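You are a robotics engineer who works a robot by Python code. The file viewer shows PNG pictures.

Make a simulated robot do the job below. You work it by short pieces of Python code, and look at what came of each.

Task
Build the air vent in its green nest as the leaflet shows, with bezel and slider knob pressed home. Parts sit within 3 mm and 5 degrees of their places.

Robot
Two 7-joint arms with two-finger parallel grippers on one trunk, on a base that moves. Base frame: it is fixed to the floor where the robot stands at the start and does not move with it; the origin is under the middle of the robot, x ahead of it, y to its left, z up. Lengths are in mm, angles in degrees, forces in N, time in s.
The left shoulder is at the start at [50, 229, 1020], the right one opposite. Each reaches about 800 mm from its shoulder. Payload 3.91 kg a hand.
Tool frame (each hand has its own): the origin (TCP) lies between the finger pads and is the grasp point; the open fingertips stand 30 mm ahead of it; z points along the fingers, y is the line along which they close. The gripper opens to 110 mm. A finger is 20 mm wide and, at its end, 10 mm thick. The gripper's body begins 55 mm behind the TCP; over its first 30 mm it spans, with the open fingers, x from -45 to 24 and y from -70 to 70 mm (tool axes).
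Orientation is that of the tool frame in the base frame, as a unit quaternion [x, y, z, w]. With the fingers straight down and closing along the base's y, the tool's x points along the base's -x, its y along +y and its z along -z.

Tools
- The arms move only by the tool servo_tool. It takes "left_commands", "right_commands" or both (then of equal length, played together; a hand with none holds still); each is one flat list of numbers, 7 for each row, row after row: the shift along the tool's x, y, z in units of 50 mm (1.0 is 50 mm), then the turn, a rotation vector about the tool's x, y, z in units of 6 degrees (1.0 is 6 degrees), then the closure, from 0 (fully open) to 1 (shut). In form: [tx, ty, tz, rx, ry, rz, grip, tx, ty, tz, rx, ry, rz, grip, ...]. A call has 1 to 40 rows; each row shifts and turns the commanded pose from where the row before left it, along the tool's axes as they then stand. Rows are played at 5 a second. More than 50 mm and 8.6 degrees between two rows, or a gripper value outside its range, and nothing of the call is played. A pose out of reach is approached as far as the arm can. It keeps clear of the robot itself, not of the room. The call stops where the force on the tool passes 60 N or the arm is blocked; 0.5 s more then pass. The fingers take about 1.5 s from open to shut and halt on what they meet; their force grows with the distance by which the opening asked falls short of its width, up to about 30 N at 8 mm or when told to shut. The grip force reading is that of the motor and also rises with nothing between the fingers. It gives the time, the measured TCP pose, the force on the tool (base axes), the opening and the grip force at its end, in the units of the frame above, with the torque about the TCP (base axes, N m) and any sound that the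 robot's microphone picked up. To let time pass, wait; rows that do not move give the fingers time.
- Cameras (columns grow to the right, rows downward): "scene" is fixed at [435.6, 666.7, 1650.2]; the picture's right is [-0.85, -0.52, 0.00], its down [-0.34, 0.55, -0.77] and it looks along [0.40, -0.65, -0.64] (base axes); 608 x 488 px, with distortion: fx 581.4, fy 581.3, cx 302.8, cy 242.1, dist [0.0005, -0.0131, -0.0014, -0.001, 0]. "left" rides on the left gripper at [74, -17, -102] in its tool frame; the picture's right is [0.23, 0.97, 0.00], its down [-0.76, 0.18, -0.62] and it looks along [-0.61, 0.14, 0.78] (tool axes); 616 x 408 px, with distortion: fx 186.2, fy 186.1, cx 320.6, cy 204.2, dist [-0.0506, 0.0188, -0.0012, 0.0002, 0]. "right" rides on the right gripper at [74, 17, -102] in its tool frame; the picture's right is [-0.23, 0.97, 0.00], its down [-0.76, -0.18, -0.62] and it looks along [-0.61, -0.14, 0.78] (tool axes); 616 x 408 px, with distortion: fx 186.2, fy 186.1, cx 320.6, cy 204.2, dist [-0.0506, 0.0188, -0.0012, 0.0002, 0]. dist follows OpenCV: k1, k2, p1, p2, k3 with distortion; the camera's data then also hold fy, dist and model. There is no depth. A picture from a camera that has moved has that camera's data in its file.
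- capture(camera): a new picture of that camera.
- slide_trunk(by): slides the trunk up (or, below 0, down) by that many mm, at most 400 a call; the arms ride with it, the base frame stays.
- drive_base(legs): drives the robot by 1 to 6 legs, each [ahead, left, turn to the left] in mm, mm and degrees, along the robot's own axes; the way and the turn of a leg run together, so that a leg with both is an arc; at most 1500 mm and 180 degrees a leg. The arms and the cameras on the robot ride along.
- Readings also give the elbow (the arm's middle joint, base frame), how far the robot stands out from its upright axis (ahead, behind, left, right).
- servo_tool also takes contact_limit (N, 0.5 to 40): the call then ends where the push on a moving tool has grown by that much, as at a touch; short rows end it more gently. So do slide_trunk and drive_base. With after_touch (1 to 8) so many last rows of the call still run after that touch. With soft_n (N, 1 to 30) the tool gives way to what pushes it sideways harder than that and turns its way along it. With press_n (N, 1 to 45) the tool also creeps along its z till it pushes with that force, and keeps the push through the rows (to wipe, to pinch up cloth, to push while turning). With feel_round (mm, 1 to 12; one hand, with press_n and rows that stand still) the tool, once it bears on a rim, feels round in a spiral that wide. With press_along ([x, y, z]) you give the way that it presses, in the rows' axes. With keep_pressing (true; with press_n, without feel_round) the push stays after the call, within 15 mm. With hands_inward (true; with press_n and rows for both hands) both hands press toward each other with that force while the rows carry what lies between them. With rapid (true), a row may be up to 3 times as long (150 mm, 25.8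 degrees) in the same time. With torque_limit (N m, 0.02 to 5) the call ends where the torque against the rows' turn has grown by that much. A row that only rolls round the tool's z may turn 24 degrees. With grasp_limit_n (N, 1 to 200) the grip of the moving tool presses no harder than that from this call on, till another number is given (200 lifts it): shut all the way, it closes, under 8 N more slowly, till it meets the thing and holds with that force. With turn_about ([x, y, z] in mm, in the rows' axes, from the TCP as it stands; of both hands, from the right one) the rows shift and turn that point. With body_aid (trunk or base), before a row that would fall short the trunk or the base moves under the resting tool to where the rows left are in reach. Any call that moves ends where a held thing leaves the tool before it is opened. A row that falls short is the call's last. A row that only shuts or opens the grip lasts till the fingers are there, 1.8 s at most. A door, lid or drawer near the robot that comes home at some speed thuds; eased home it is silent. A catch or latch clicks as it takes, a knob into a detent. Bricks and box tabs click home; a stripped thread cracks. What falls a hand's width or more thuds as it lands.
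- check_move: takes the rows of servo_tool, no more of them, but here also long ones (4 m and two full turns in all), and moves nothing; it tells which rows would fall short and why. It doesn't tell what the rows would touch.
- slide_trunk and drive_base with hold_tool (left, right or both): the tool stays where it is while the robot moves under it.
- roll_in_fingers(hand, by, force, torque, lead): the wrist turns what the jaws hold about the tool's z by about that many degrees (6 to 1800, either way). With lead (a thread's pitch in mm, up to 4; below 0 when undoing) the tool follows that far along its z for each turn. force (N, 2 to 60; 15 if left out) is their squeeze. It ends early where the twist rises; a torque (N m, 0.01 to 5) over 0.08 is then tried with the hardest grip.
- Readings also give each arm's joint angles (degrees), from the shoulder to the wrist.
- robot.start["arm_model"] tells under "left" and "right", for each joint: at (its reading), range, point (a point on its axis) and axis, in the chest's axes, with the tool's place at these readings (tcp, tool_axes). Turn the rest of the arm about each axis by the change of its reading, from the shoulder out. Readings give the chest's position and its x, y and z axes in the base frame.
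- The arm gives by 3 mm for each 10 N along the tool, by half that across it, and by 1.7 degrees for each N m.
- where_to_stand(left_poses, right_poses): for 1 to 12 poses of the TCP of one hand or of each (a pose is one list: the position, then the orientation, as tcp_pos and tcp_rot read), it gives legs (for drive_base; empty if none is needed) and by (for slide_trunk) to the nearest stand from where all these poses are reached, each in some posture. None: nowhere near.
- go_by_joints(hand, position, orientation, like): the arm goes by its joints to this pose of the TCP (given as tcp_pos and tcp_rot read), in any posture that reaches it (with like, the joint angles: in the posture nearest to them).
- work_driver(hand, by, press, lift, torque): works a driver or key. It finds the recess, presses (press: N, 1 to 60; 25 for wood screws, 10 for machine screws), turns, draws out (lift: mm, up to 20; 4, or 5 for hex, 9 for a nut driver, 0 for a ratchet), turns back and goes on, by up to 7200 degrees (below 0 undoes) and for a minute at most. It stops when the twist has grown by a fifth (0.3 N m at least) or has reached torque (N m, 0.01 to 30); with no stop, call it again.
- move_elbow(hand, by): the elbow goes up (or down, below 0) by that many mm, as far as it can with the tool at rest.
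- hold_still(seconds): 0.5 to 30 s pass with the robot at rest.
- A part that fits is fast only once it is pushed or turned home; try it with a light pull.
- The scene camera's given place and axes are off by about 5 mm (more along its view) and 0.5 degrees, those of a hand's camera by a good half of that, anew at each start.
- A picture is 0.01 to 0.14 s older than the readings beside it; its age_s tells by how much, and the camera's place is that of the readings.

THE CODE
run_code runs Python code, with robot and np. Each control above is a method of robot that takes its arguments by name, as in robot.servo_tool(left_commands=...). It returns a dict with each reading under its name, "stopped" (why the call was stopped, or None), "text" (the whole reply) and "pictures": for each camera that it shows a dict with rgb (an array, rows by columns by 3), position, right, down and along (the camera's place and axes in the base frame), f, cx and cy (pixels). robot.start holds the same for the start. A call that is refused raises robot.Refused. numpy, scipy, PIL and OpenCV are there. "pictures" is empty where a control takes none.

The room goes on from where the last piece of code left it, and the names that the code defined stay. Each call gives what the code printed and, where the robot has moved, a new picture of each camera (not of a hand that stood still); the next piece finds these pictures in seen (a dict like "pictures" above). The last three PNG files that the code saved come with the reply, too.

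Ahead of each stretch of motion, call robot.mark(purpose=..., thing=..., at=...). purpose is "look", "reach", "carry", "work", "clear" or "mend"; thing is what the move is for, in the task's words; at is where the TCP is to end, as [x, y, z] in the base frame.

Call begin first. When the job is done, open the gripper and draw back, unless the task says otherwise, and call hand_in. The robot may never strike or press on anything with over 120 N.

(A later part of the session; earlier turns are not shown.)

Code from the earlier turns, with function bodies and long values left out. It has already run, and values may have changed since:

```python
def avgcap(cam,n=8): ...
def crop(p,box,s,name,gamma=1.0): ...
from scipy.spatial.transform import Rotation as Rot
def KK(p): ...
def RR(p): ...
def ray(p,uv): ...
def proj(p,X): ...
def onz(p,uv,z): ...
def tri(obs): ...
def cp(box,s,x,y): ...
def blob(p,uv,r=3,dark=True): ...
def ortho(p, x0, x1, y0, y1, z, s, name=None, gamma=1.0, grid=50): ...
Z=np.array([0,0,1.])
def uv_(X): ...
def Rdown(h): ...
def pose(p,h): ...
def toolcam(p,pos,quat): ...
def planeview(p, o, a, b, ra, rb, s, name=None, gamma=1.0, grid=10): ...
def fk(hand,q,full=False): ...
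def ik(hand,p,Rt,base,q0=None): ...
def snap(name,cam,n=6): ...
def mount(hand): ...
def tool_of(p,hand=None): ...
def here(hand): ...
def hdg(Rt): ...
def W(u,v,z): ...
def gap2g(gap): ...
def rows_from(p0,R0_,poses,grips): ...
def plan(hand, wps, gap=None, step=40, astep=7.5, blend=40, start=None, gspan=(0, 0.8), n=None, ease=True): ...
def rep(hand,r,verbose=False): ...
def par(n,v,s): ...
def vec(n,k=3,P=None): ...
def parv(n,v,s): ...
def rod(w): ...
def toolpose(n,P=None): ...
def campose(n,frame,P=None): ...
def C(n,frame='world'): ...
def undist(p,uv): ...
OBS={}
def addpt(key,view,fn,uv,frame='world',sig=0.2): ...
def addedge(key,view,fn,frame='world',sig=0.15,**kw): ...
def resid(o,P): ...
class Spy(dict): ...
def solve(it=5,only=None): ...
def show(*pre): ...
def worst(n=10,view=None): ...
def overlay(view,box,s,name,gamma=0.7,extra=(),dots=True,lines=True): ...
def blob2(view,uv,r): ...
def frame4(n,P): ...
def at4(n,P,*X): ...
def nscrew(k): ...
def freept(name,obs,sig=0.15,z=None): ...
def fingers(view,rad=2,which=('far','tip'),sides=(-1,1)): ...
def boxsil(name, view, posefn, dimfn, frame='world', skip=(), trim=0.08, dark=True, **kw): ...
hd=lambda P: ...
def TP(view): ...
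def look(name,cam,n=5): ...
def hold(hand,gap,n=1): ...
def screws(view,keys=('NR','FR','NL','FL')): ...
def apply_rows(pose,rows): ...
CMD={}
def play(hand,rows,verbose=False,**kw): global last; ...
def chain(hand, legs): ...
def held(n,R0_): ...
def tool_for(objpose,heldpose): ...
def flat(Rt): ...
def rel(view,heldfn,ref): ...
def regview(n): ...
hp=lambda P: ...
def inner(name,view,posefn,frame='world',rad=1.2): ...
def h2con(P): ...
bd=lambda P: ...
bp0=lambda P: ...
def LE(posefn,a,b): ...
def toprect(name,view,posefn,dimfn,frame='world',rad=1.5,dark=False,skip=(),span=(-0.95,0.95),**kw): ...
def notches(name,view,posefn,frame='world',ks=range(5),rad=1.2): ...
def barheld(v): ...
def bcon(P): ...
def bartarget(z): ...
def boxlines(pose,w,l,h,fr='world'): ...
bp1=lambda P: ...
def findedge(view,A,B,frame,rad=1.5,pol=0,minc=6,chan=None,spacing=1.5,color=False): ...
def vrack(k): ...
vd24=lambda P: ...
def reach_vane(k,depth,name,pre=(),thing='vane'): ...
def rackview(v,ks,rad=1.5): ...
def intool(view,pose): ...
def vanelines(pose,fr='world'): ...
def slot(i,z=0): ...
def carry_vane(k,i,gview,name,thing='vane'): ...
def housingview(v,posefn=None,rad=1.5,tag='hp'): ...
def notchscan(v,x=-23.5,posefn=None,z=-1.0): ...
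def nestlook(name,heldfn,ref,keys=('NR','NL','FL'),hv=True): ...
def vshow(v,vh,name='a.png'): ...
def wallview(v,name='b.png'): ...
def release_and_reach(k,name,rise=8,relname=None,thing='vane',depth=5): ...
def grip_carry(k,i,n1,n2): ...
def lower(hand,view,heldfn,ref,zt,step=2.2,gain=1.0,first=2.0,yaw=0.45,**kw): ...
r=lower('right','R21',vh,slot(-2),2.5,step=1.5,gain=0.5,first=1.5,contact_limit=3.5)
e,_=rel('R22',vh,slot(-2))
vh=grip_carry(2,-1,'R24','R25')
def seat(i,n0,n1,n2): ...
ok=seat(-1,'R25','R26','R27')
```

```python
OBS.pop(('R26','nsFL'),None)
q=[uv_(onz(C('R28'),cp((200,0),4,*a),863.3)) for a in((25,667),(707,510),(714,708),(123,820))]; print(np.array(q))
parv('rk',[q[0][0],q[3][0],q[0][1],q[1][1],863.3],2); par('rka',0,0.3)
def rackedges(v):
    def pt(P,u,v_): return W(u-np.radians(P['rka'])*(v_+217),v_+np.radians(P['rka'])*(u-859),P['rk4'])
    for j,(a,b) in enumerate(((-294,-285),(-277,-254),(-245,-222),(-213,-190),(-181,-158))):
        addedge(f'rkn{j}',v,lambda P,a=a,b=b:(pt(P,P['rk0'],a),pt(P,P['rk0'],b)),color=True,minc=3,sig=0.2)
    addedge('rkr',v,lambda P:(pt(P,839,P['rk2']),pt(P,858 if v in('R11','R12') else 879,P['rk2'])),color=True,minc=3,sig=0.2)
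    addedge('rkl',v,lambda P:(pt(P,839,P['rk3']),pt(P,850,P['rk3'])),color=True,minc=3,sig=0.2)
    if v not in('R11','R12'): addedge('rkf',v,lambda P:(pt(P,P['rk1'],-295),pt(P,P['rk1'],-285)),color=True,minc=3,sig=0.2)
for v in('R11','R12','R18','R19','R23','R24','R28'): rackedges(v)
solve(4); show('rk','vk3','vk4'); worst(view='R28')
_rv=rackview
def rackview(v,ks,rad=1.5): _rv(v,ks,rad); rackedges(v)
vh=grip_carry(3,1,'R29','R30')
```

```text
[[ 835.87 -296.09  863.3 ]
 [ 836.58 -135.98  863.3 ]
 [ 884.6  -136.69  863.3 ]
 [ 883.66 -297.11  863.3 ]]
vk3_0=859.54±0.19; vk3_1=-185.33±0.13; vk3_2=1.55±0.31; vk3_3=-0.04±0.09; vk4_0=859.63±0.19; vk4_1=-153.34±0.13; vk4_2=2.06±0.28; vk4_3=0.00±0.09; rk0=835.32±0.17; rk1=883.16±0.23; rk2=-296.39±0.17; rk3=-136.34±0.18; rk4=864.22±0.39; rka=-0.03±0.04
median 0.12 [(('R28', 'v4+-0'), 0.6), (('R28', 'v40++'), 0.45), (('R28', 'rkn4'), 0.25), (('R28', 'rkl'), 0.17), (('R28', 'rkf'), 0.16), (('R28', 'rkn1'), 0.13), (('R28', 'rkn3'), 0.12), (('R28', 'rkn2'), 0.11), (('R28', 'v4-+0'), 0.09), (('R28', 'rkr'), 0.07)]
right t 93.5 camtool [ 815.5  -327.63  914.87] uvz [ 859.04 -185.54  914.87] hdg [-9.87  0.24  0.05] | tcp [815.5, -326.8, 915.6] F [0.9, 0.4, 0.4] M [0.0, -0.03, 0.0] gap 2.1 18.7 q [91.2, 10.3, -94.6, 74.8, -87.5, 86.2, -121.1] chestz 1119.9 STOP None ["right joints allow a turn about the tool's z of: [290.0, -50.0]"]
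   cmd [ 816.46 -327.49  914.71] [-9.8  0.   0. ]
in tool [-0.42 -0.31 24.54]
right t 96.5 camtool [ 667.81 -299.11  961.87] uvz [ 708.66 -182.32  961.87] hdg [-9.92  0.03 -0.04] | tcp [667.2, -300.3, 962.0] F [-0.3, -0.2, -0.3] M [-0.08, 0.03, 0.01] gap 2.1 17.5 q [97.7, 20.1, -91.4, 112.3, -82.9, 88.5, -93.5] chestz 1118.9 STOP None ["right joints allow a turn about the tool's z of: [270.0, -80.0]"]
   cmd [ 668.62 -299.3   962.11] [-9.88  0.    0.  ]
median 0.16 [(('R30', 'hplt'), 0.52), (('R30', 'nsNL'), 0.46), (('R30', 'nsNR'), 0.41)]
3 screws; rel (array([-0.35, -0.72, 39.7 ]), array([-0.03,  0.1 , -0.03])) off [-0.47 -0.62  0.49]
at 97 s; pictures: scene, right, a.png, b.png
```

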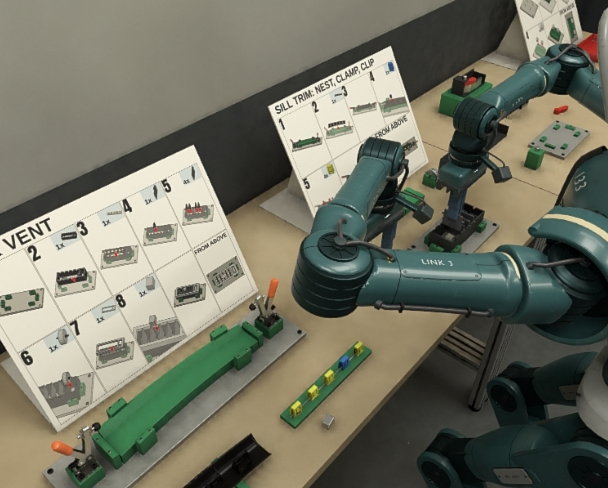

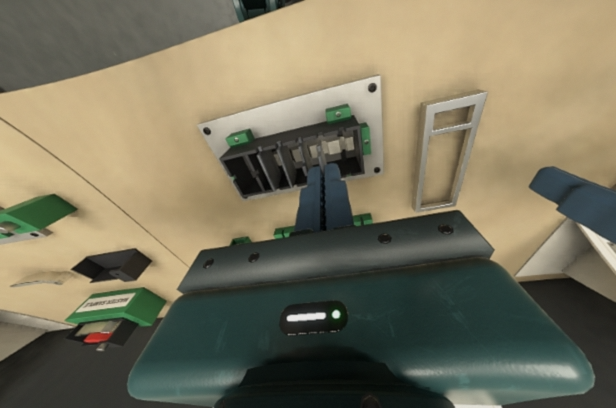

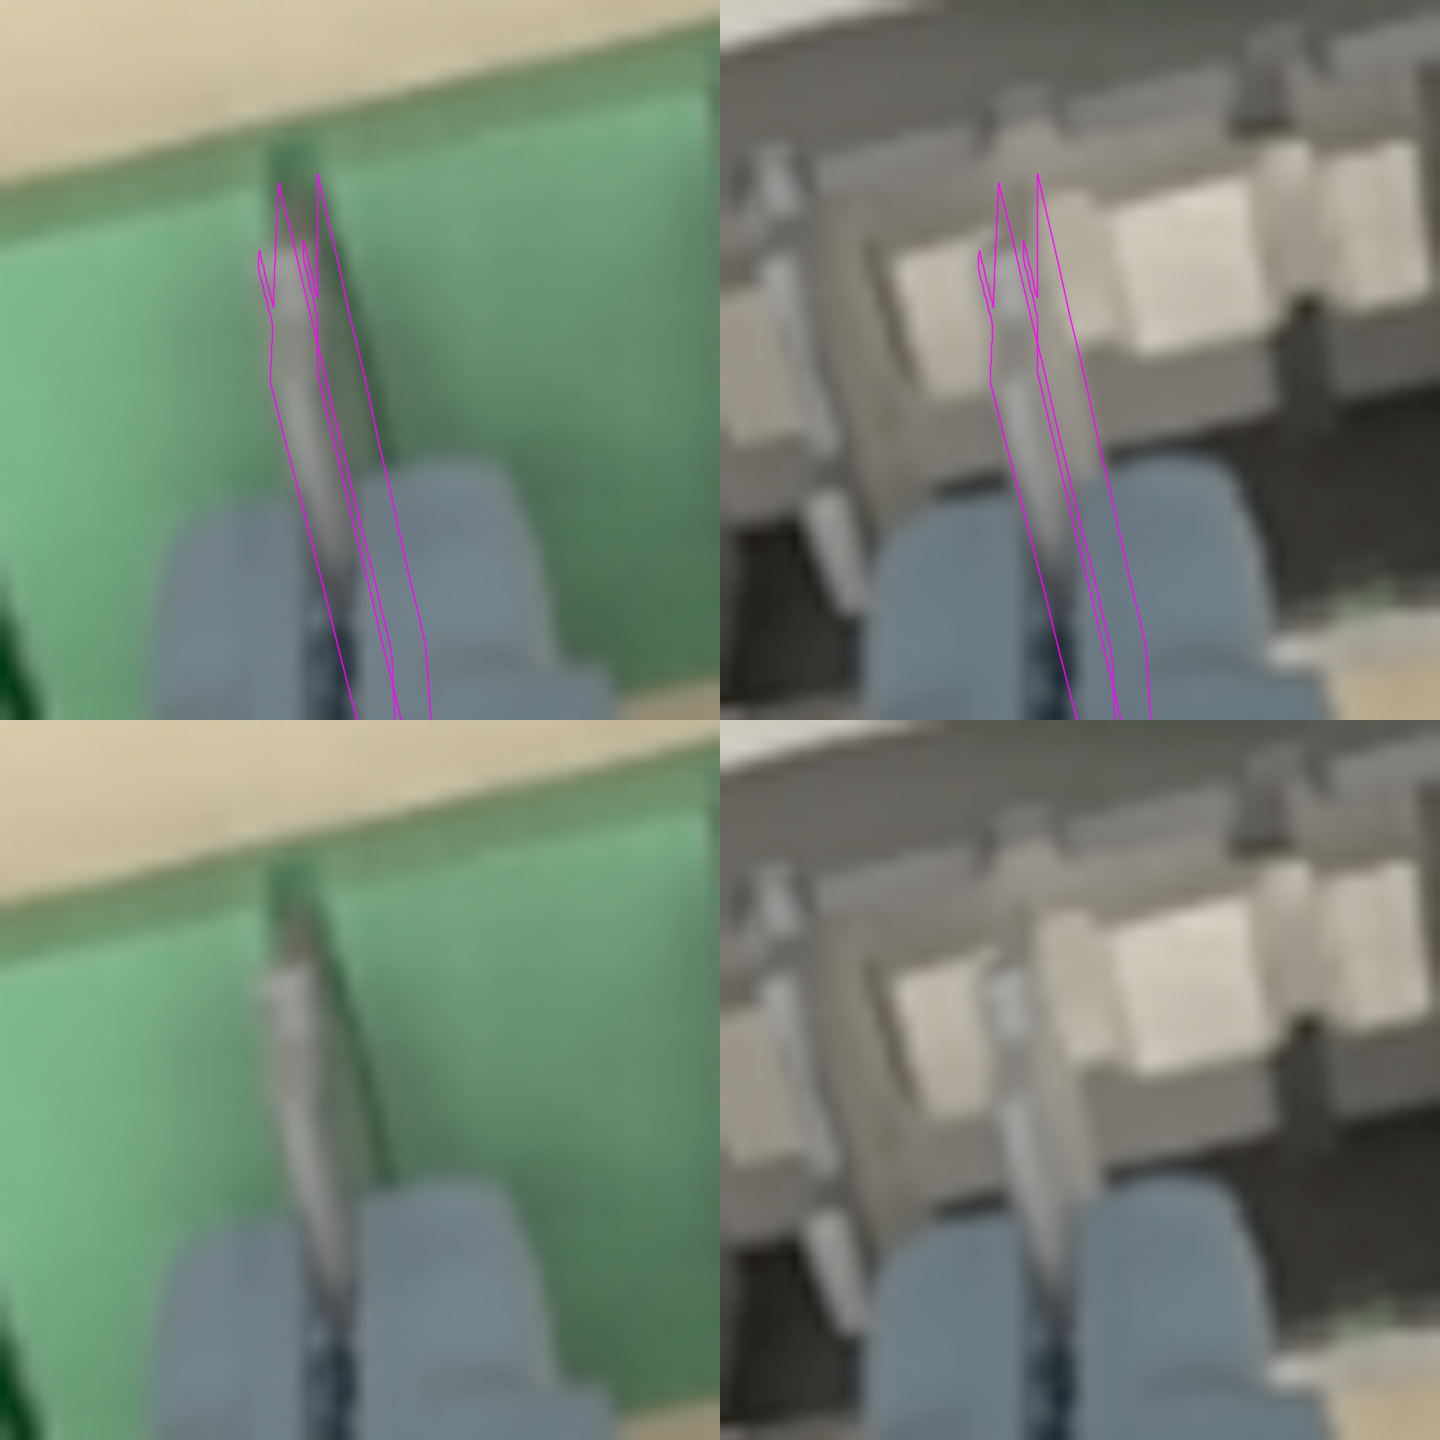

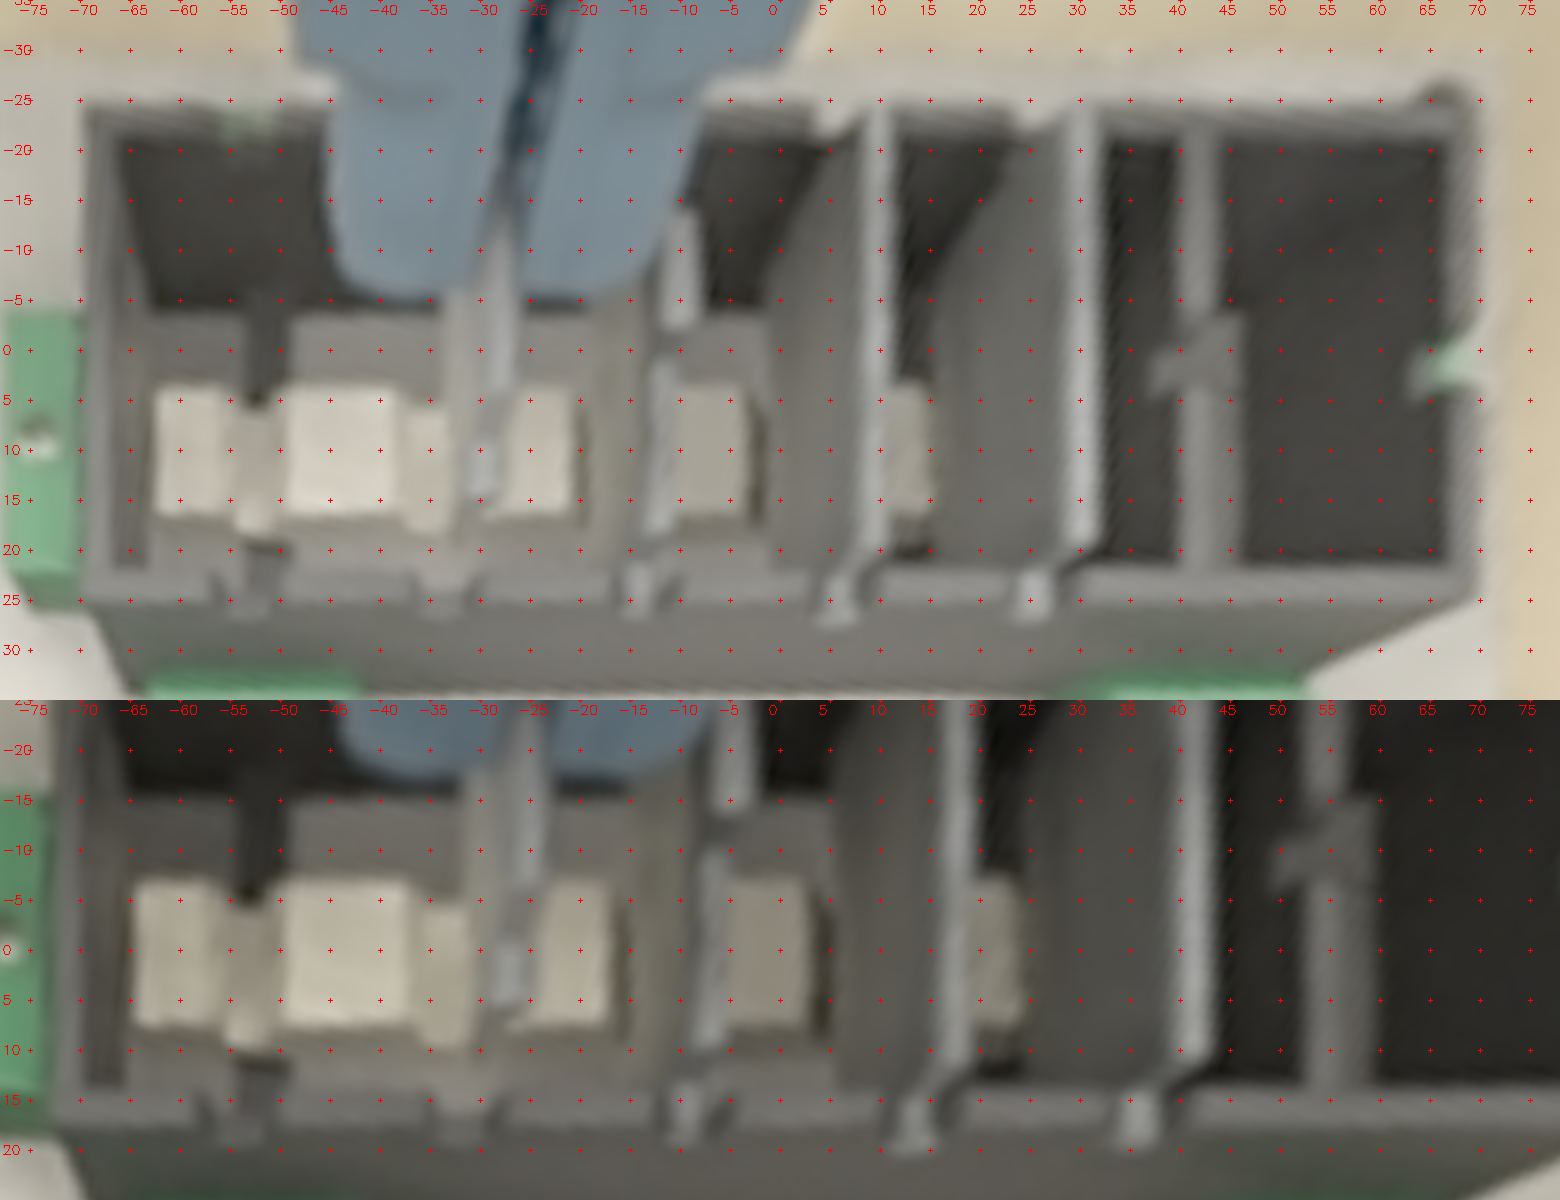

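```python
ok=seat(1,'R30','R31','R32'); print(ok)
if ok: release_and_reach(4,'R33',rise=10,depth=4.3)
```

```text
right t 98.9 camtool [ 668.67 -297.63  936.49] uvz [ 709.25 -180.71  936.49] hdg [-9.81 -0.    0.05] | tcp [666.7, -297.9, 937.7] F [0.4, 0.3, 0.2] M [0.0, 0.03, -0.01] gap 2.1 18.0 q [95.2, 19.7, -93.6, 112.3, -86.1, 86.5, -93.1] chestz 1118.9 STOP None ["right joints allow a turn about the tool's z of: [310.0, -70.0]"]
   cmd [ 668.9  -298.91  936.91] [-9.88  0.    0.  ]
median 0.17 [(('R31', 'nsNR'), 0.46), (('R31', 'hplt'), 0.46), (('R31', 'nsNL'), 0.36)]
3 screws; rel (array([ 0.17,  1.04, 15.04]), array([0.03, 0.09, 0.07])) off [-0.23  0.68  0.95]
right t 100.8 camtool [ 666.62 -297.87  929.23] uvz [ 707.27 -181.29  929.23] hdg [-9.83  0.13  0.02] | tcp [668.3, -299.4, 929.8] F [0.3, 0.3, 0.7] M [0.02, 0.03, 0.01] gap 2.1 17.9 q [94.4, 19.9, -94.3, 112.4, -87.2, 85.9, -93.2] chestz 1118.8 STOP stopped in row 7 (right hand): the force on the tool changed by as much as was asked; the commanded pose now lies on the row's line, as far along as the tool got ["right joints allow a turn about the tool's z of: [310.0, -70.0]", "stopped in row 7 (right hand): the force on the tool changed by as much as was asked; the commanded pose now lies on the row's line, as far along as the tool got"]
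   cmd [ 668.69 -299.51  924.37] [-9.88  0.    0.  ]
median 0.17 [(('R32', 'nsNR'), 0.4), (('R32', 'nsNL'), 0.36), (('R32', 'hplt'), 0.29)]
3 screws; rel (array([ 0.24, -0.24,  6.91]), array([-0.01,  0.17,  0.01])) off [-0.12  0.06  0.54]
True
right t 101.3 camtool [ 666.61 -297.87  929.13] uvz [ 707.27 -181.29  929.13] hdg [-9.83  0.13  0.02] | tcp [668.2, -299.4, 929.7] F [-0.7, 0.1, 0.7] M [0.0, 0.02, -0.02] gap 10.2 0.1 q [94.4, 19.9, -94.3, 112.4, -87.2, 85.9, -93.2] chestz 1118.9 STOP None ["right joints allow a turn about the tool's z of: [310.0, -70.0]"]
   cmd [ 668.69 -299.51  929.22] [-9.88  0.    0.  ]
right t 102.0 camtool [ 666.72 -298.5   940.67] uvz [ 707.49 -181.9   940.67] hdg [-9.87  0.04 -0.07] | tcp [667.5, -300.8, 938.6] F [0.6, 0.1, 0.6] M [-0.01, 0.01, -0.04] gap 10.2 0.1 q [95.3, 19.9, -93.3, 112.4, -85.9, 86.8, -93.3] chestz 1118.9 STOP None ["right joints allow a turn about the tool's z of: [310.0, -70.0]"]
   cmd [ 668.69 -299.51  939.22] [-9.88  0.    0.  ]
right t 104.8 camtool [ 819.6  -296.78  915.99] uvz [ 857.88 -154.44  915.99] hdg [-9.83 -0.08  0.39] | tcp [819.7, -296.9, 915.8] F [-0.1, -0.7, -0.4] M [-0.02, -0.01, 0.01] gap 20.3 0.1 q [91.0, 5.6, -94.0, 71.5, -87.7, 86.4, -119.7] chestz 1118.9 STOP None ["right joints allow a turn about the tool's z of: [290.0, -50.0]"]
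   cmd [ 821.94 -295.98  915.56] [-9.8  0.   0. ]
[('FR', array([-0.4,  0.8]))]
median 0.11 [(('R33', 'rkl'), 0.2), (('R33', 'rkn2'), 0.15), (('R33', 'rkn1'), 0.13)]
in tool [-1.13  1.02 26.06] off [-1.59 -1.23  0.84]
at 105 s; pictures: scene, right, c.png, b.png, a.png
```

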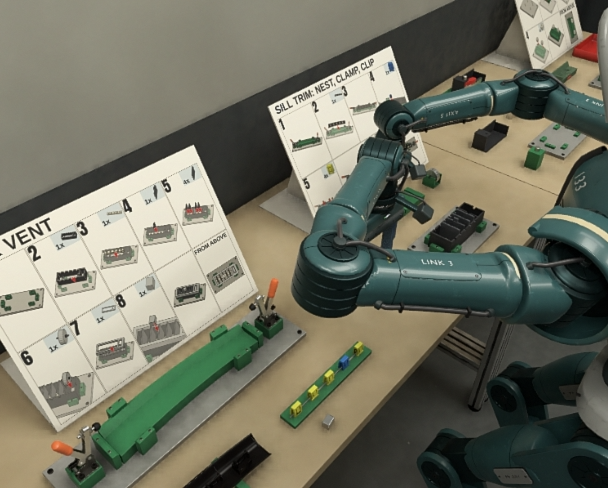

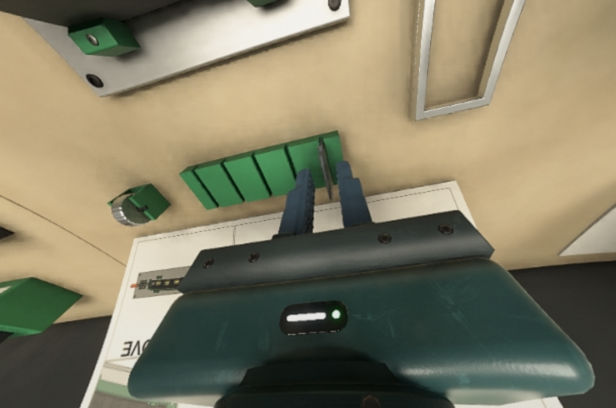

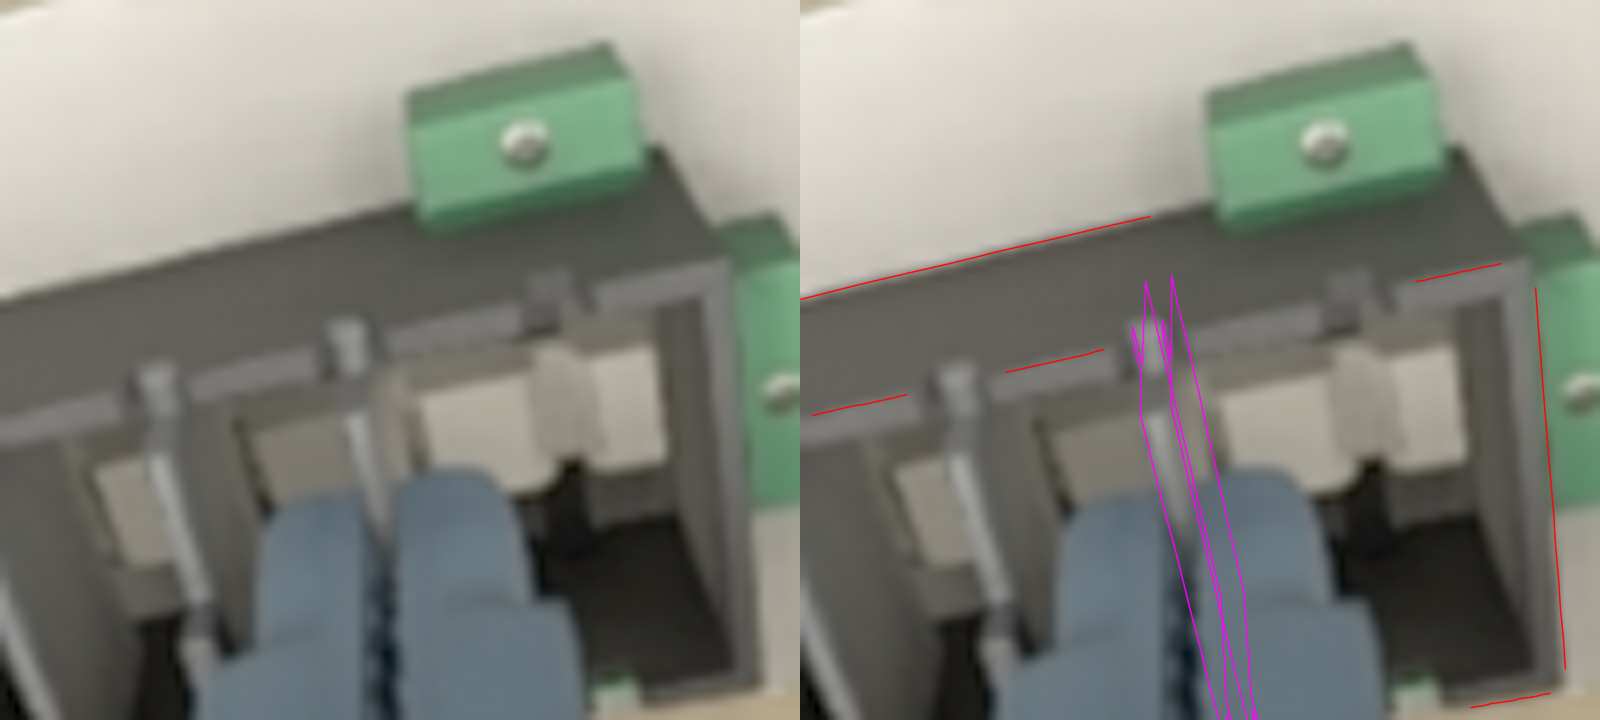

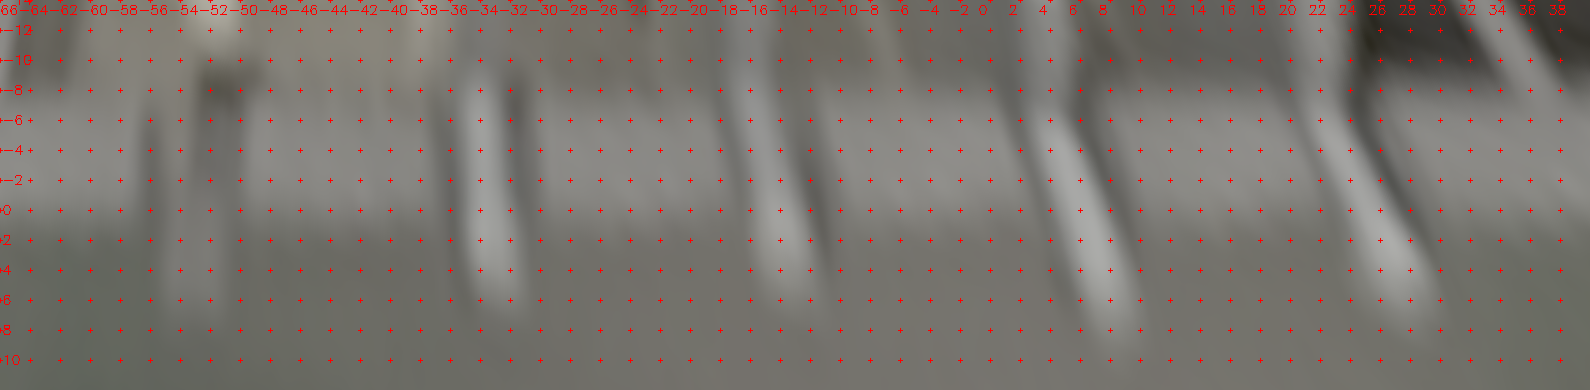

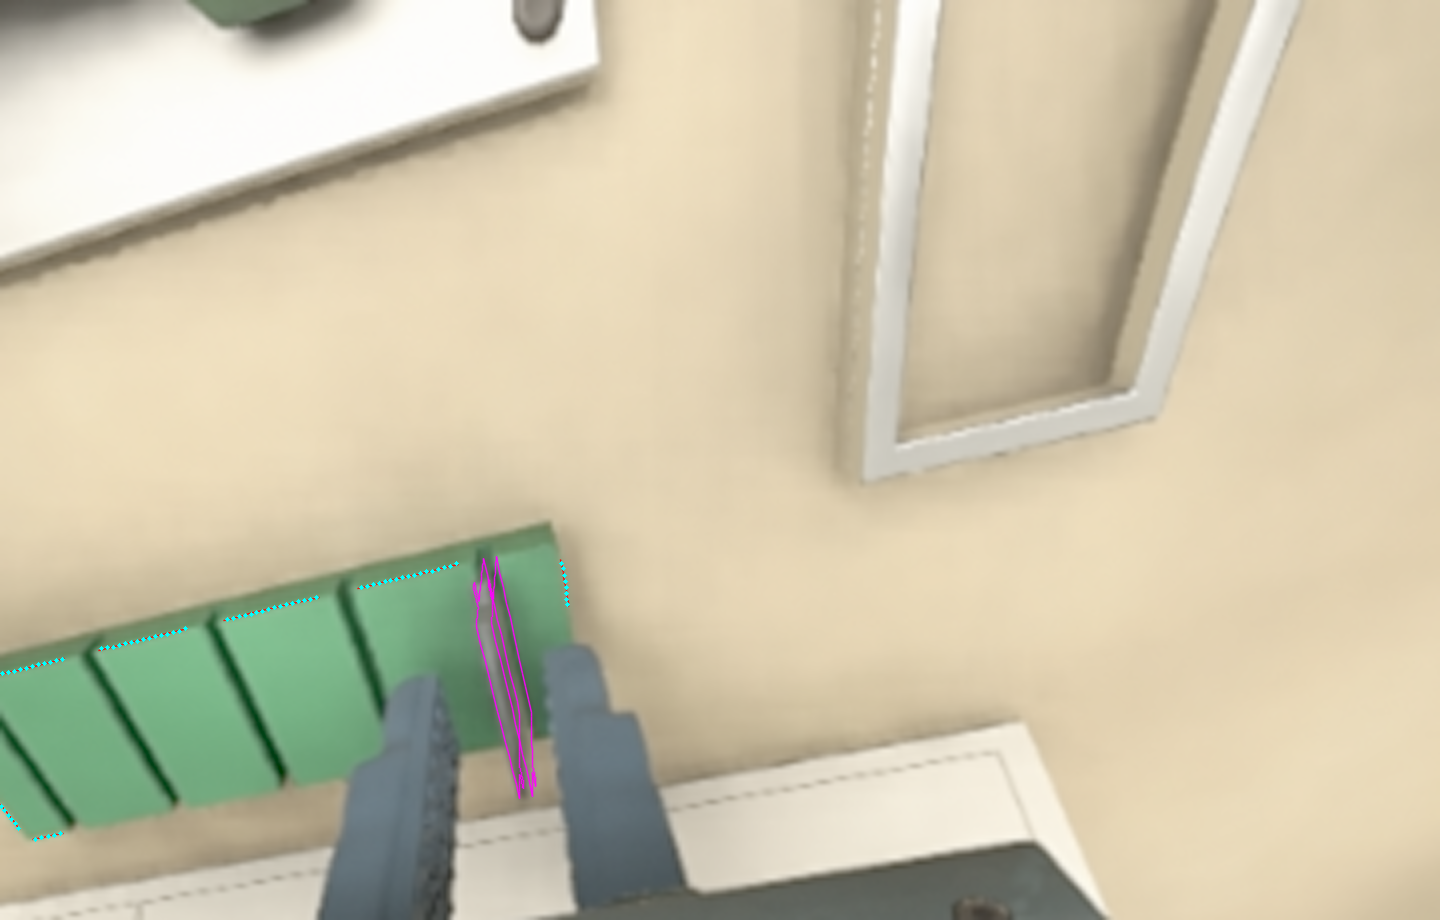

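```python
vh=grip_carry(4,2,'R34','R35')
```

```text
right t 106.3 camtool [ 821.21 -295.51  916.72] uvz [ 859.26 -152.92  916.72] hdg [-9.94  0.34  0.14] | tcp [820.5, -296.5, 916.0] F [0.4, 0.9, -0.4] M [0.04, -0.02, 0.02] gap 2.3 18.5 q [91.0, 5.2, -93.9, 70.8, -87.5, 86.7, -120.0] chestz 1118.9 STOP None ["right joints allow a turn about the tool's z of: [290.0, -50.0]"]
   cmd [ 821.94 -295.98  915.56] [-9.8  0.   0. ]
in tool [-0.83  0.22 25.71]
right t 109.4 camtool [ 668.18 -278.69  963.41] uvz [ 705.58 -162.12  963.41] hdg [-9.87  0.07 -0.01] | tcp [669.5, -278.4, 963.0] F [-0.5, -0.7, -0.1] M [0.01, 0.0, 0.02] gap 2.3 17.6 q [97.4, 16.2, -90.9, 110.0, -82.8, 88.7, -91.8] chestz 1118.5 STOP None ["right joints allow a turn about the tool's z of: [310.0, -80.0]"]
   cmd [ 671.42 -279.47  963.18] [-9.86  0.    0.  ]
median 0.2 [(('R35', 'hpft2'), 0.75), (('R35', 'hpft1'), 0.61), (('R35', 'nsNR'), 0.27)]
3 screws; rel (array([-1.74,  0.17, 39.27]), array([-0.03,  0.17,  0.  ])) off [-1.86  0.28  0.16]
at 109 s; pictures: scene, right, a.png, b.png
```

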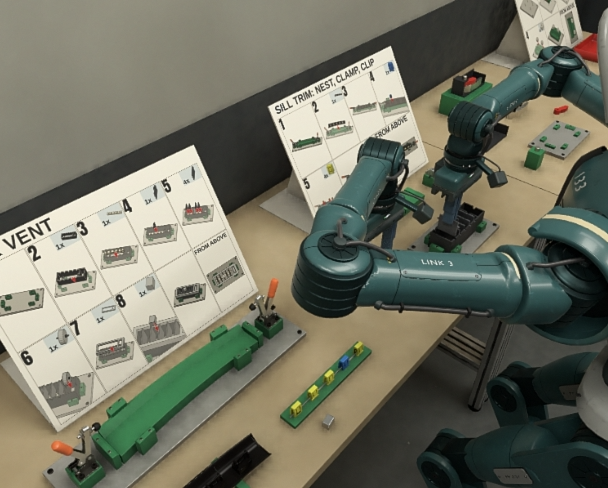

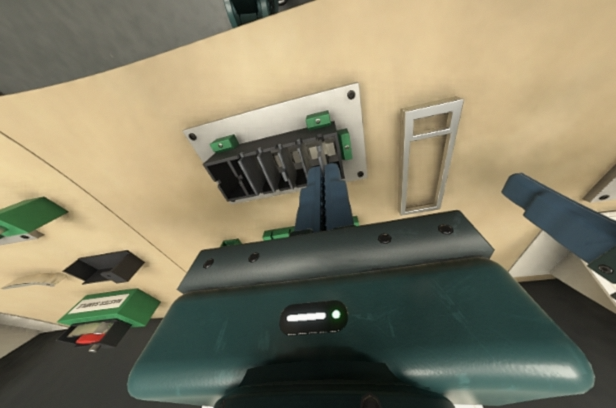

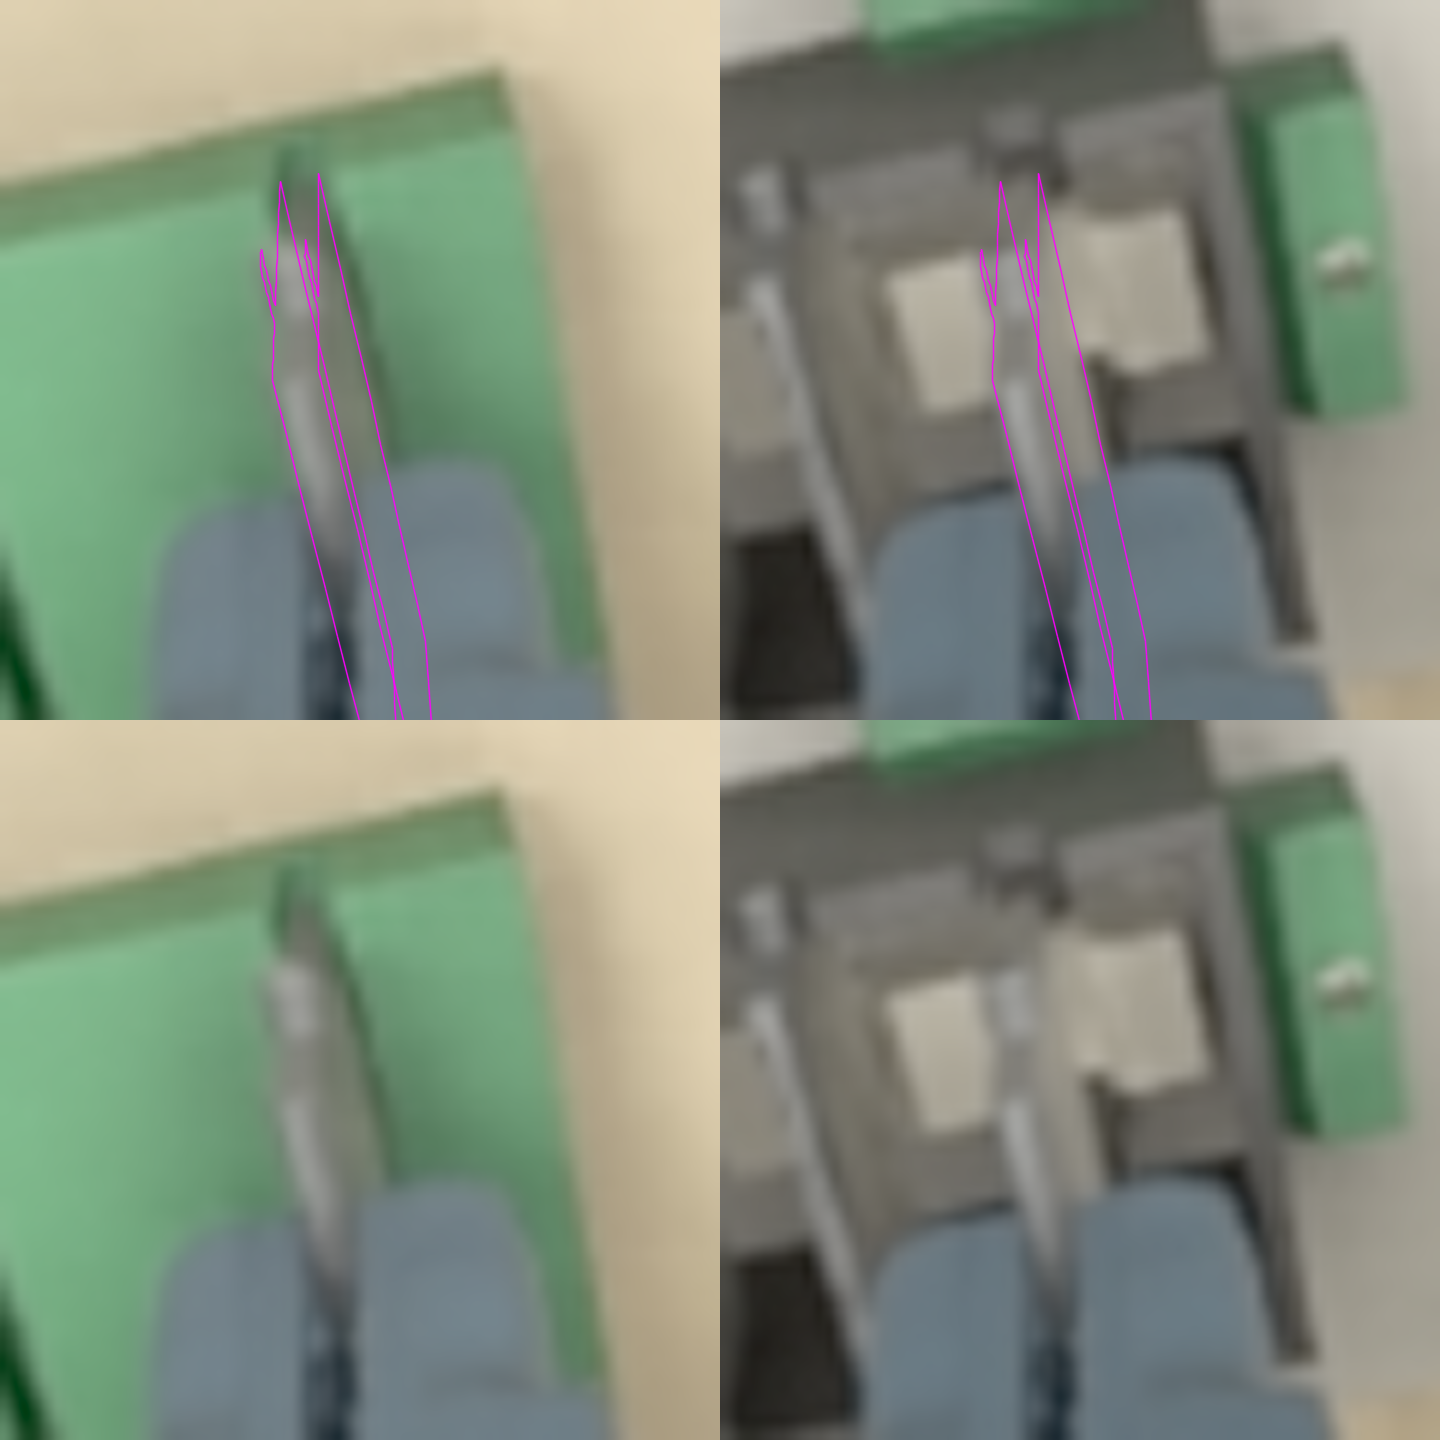

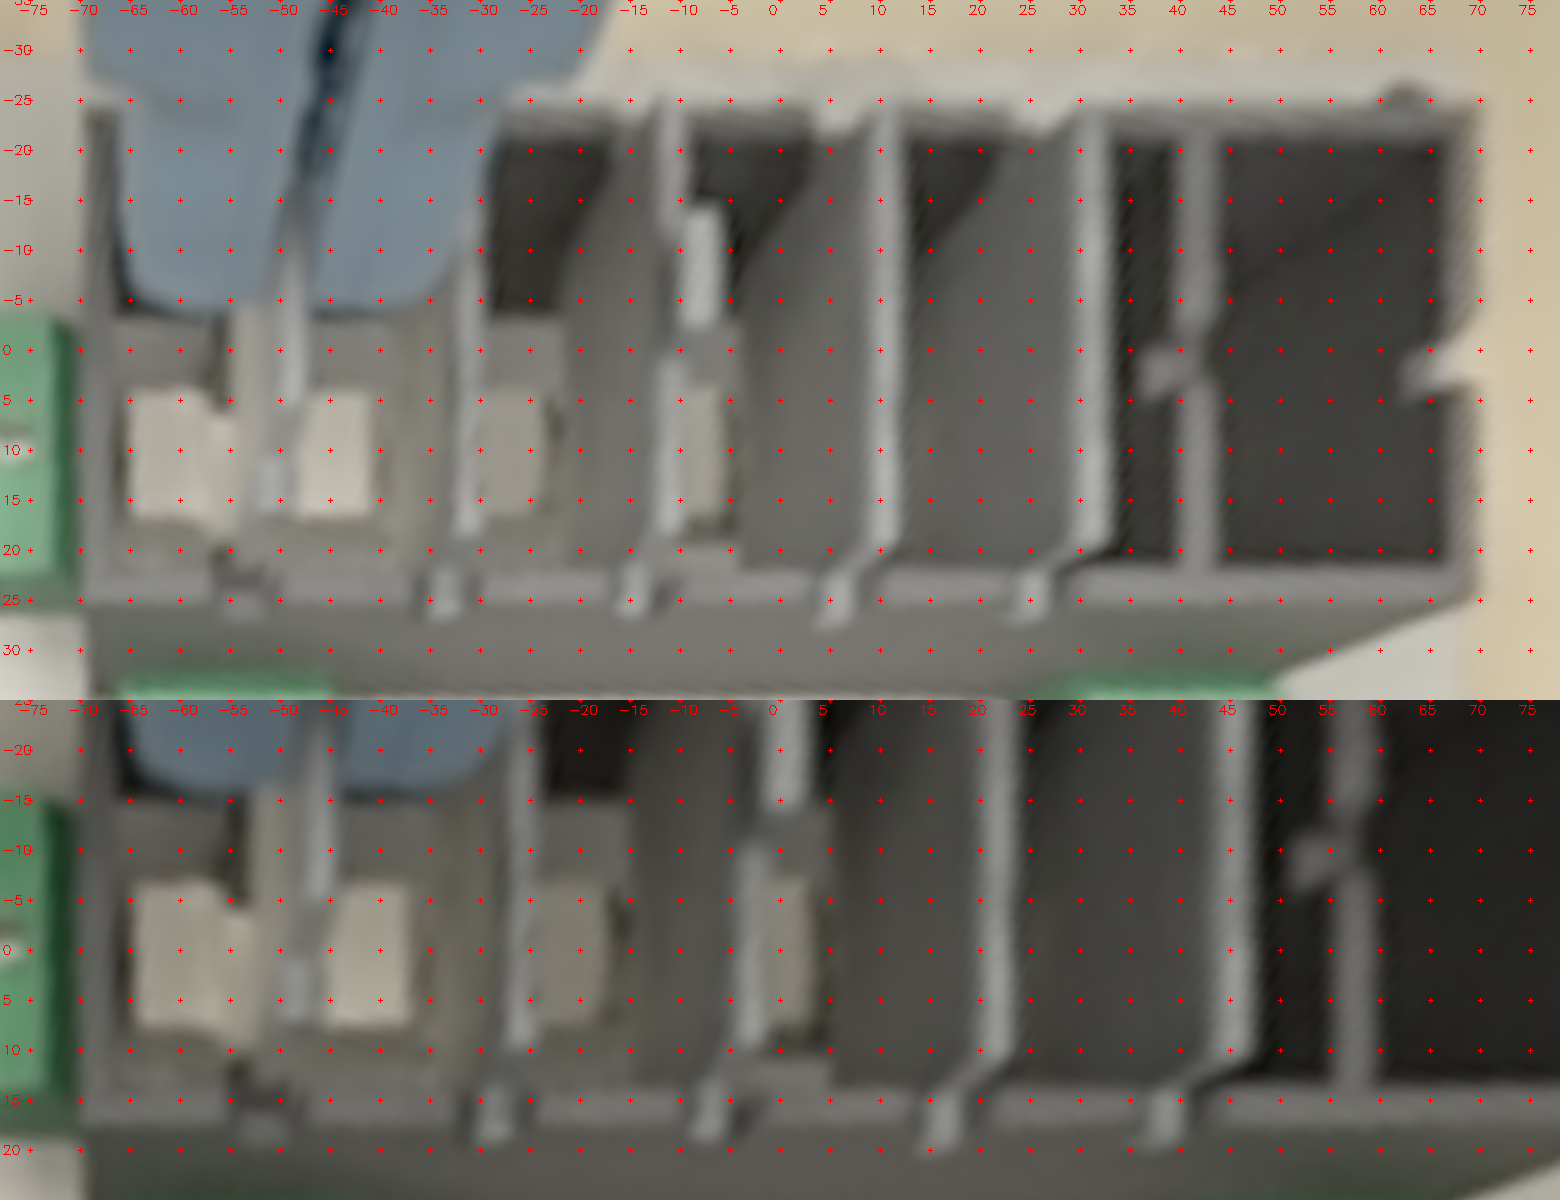

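```python
r=lower('right','R35',vh,slot(2),34.5,gain=0.3,step=1.3,first=1.0)
nestlook('R36',vh,lambda:slot(2))
e,_=rel('R36',vh,slot(2))
ok=False
if np.abs(e[:2]).max()<1.2: ok=seat(2,'R36','R37','R38')
print(ok)
```

```text
right t 110.6 camtool [ 671.06 -278.35  959.06] uvz [ 708.37 -161.3   959.06] hdg [-9.8   0.17  0.06] | tcp [670.9, -279.4, 958.5] F [0.8, -0.5, 0.1] M [-0.03, 0.0, 0.01] gap 2.3 18.5 q [96.9, 16.3, -91.3, 109.8, -83.4, 88.4, -92.2] chestz 1118.5 STOP None ["right joints allow a turn about the tool's z of: [310.0, -80.0]"]
   cmd [ 671.92 -279.61  958.4 ] [-9.86  0.    0.  ]
median 0.16 [(('R36', 'hpft1'), 0.52), (('R36', 'hpft2'), 0.32), (('R36', 'nsNL'), 0.26)]
3 screws; rel (array([ 0.07, -0.38, 34.71]), array([0.03, 0.2 , 0.01])) off [-0.62 -0.23  0.39]
right t 112.8 camtool [ 669.46 -279.87  937.09] uvz [ 707.04 -163.07  937.09] hdg [-9.88  0.09  0.01] | tcp [671.6, -280.4, 937.4] F [-0.9, -0.6, -0.5] M [0.03, 0.02, -0.01] gap 2.3 17.9 q [94.9, 16.2, -93.2, 110.1, -86.1, 86.7, -92.0] chestz 1118.5 STOP None ["right joints allow a turn about the tool's z of: [310.0, -80.0]"]
   cmd [ 671.92 -279.38  938.19] [-9.86  0.    0.  ]
median 0.16 [(('R37', 'nsNL'), 0.26), (('R37', 'hplt'), 0.25), (('R37', 'hpnt0'), 0.24)]
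3 screws; rel (array([ 0.32, -0.49, 13.18]), array([0.01, 0.18, 0.01])) off [-0.41 -0.57 -0.87]
right t 114.9 camtool [ 670.59 -279.08  931.56] uvz [ 708.03 -162.1   931.56] hdg [-9.84  0.03  0.04] | tcp [670.8, -280.1, 930.5] F [0.7, -0.3, 0.5] M [-0.03, 0.01, 0.0] gap 2.3 18.0 q [94.3, 16.1, -93.8, 110.3, -86.9, 86.2, -91.7] chestz 1118.5 STOP stopped in row 7 (right hand): the force on the tool changed by as much as was asked; the commanded pose now lies on the row's line, as far along as the tool got ["right joints allow a turn about the tool's z of: [260.0, -80.0]", "stopped in row 7 (right hand): the force on the tool changed by as much as was asked; the commanded pose now lies on the row's line, as far along as the tool got"]
   cmd [ 671.78 -279.05  927.51] [-9.86  0.    0.  ]
median 0.17 [(('R38', 'nsNL'), 0.28), (('R38', 'hpnt0'), 0.23), (('R38', 'hpnt2'), 0.2)]
3 screws; rel (array([-0.69, -0.  ,  6.84]), array([0.01, 0.15, 0.  ])) off [-1.26 -0.37  0.31]
True
at 115 s; pictures: scene, right, c.png, b.png
```

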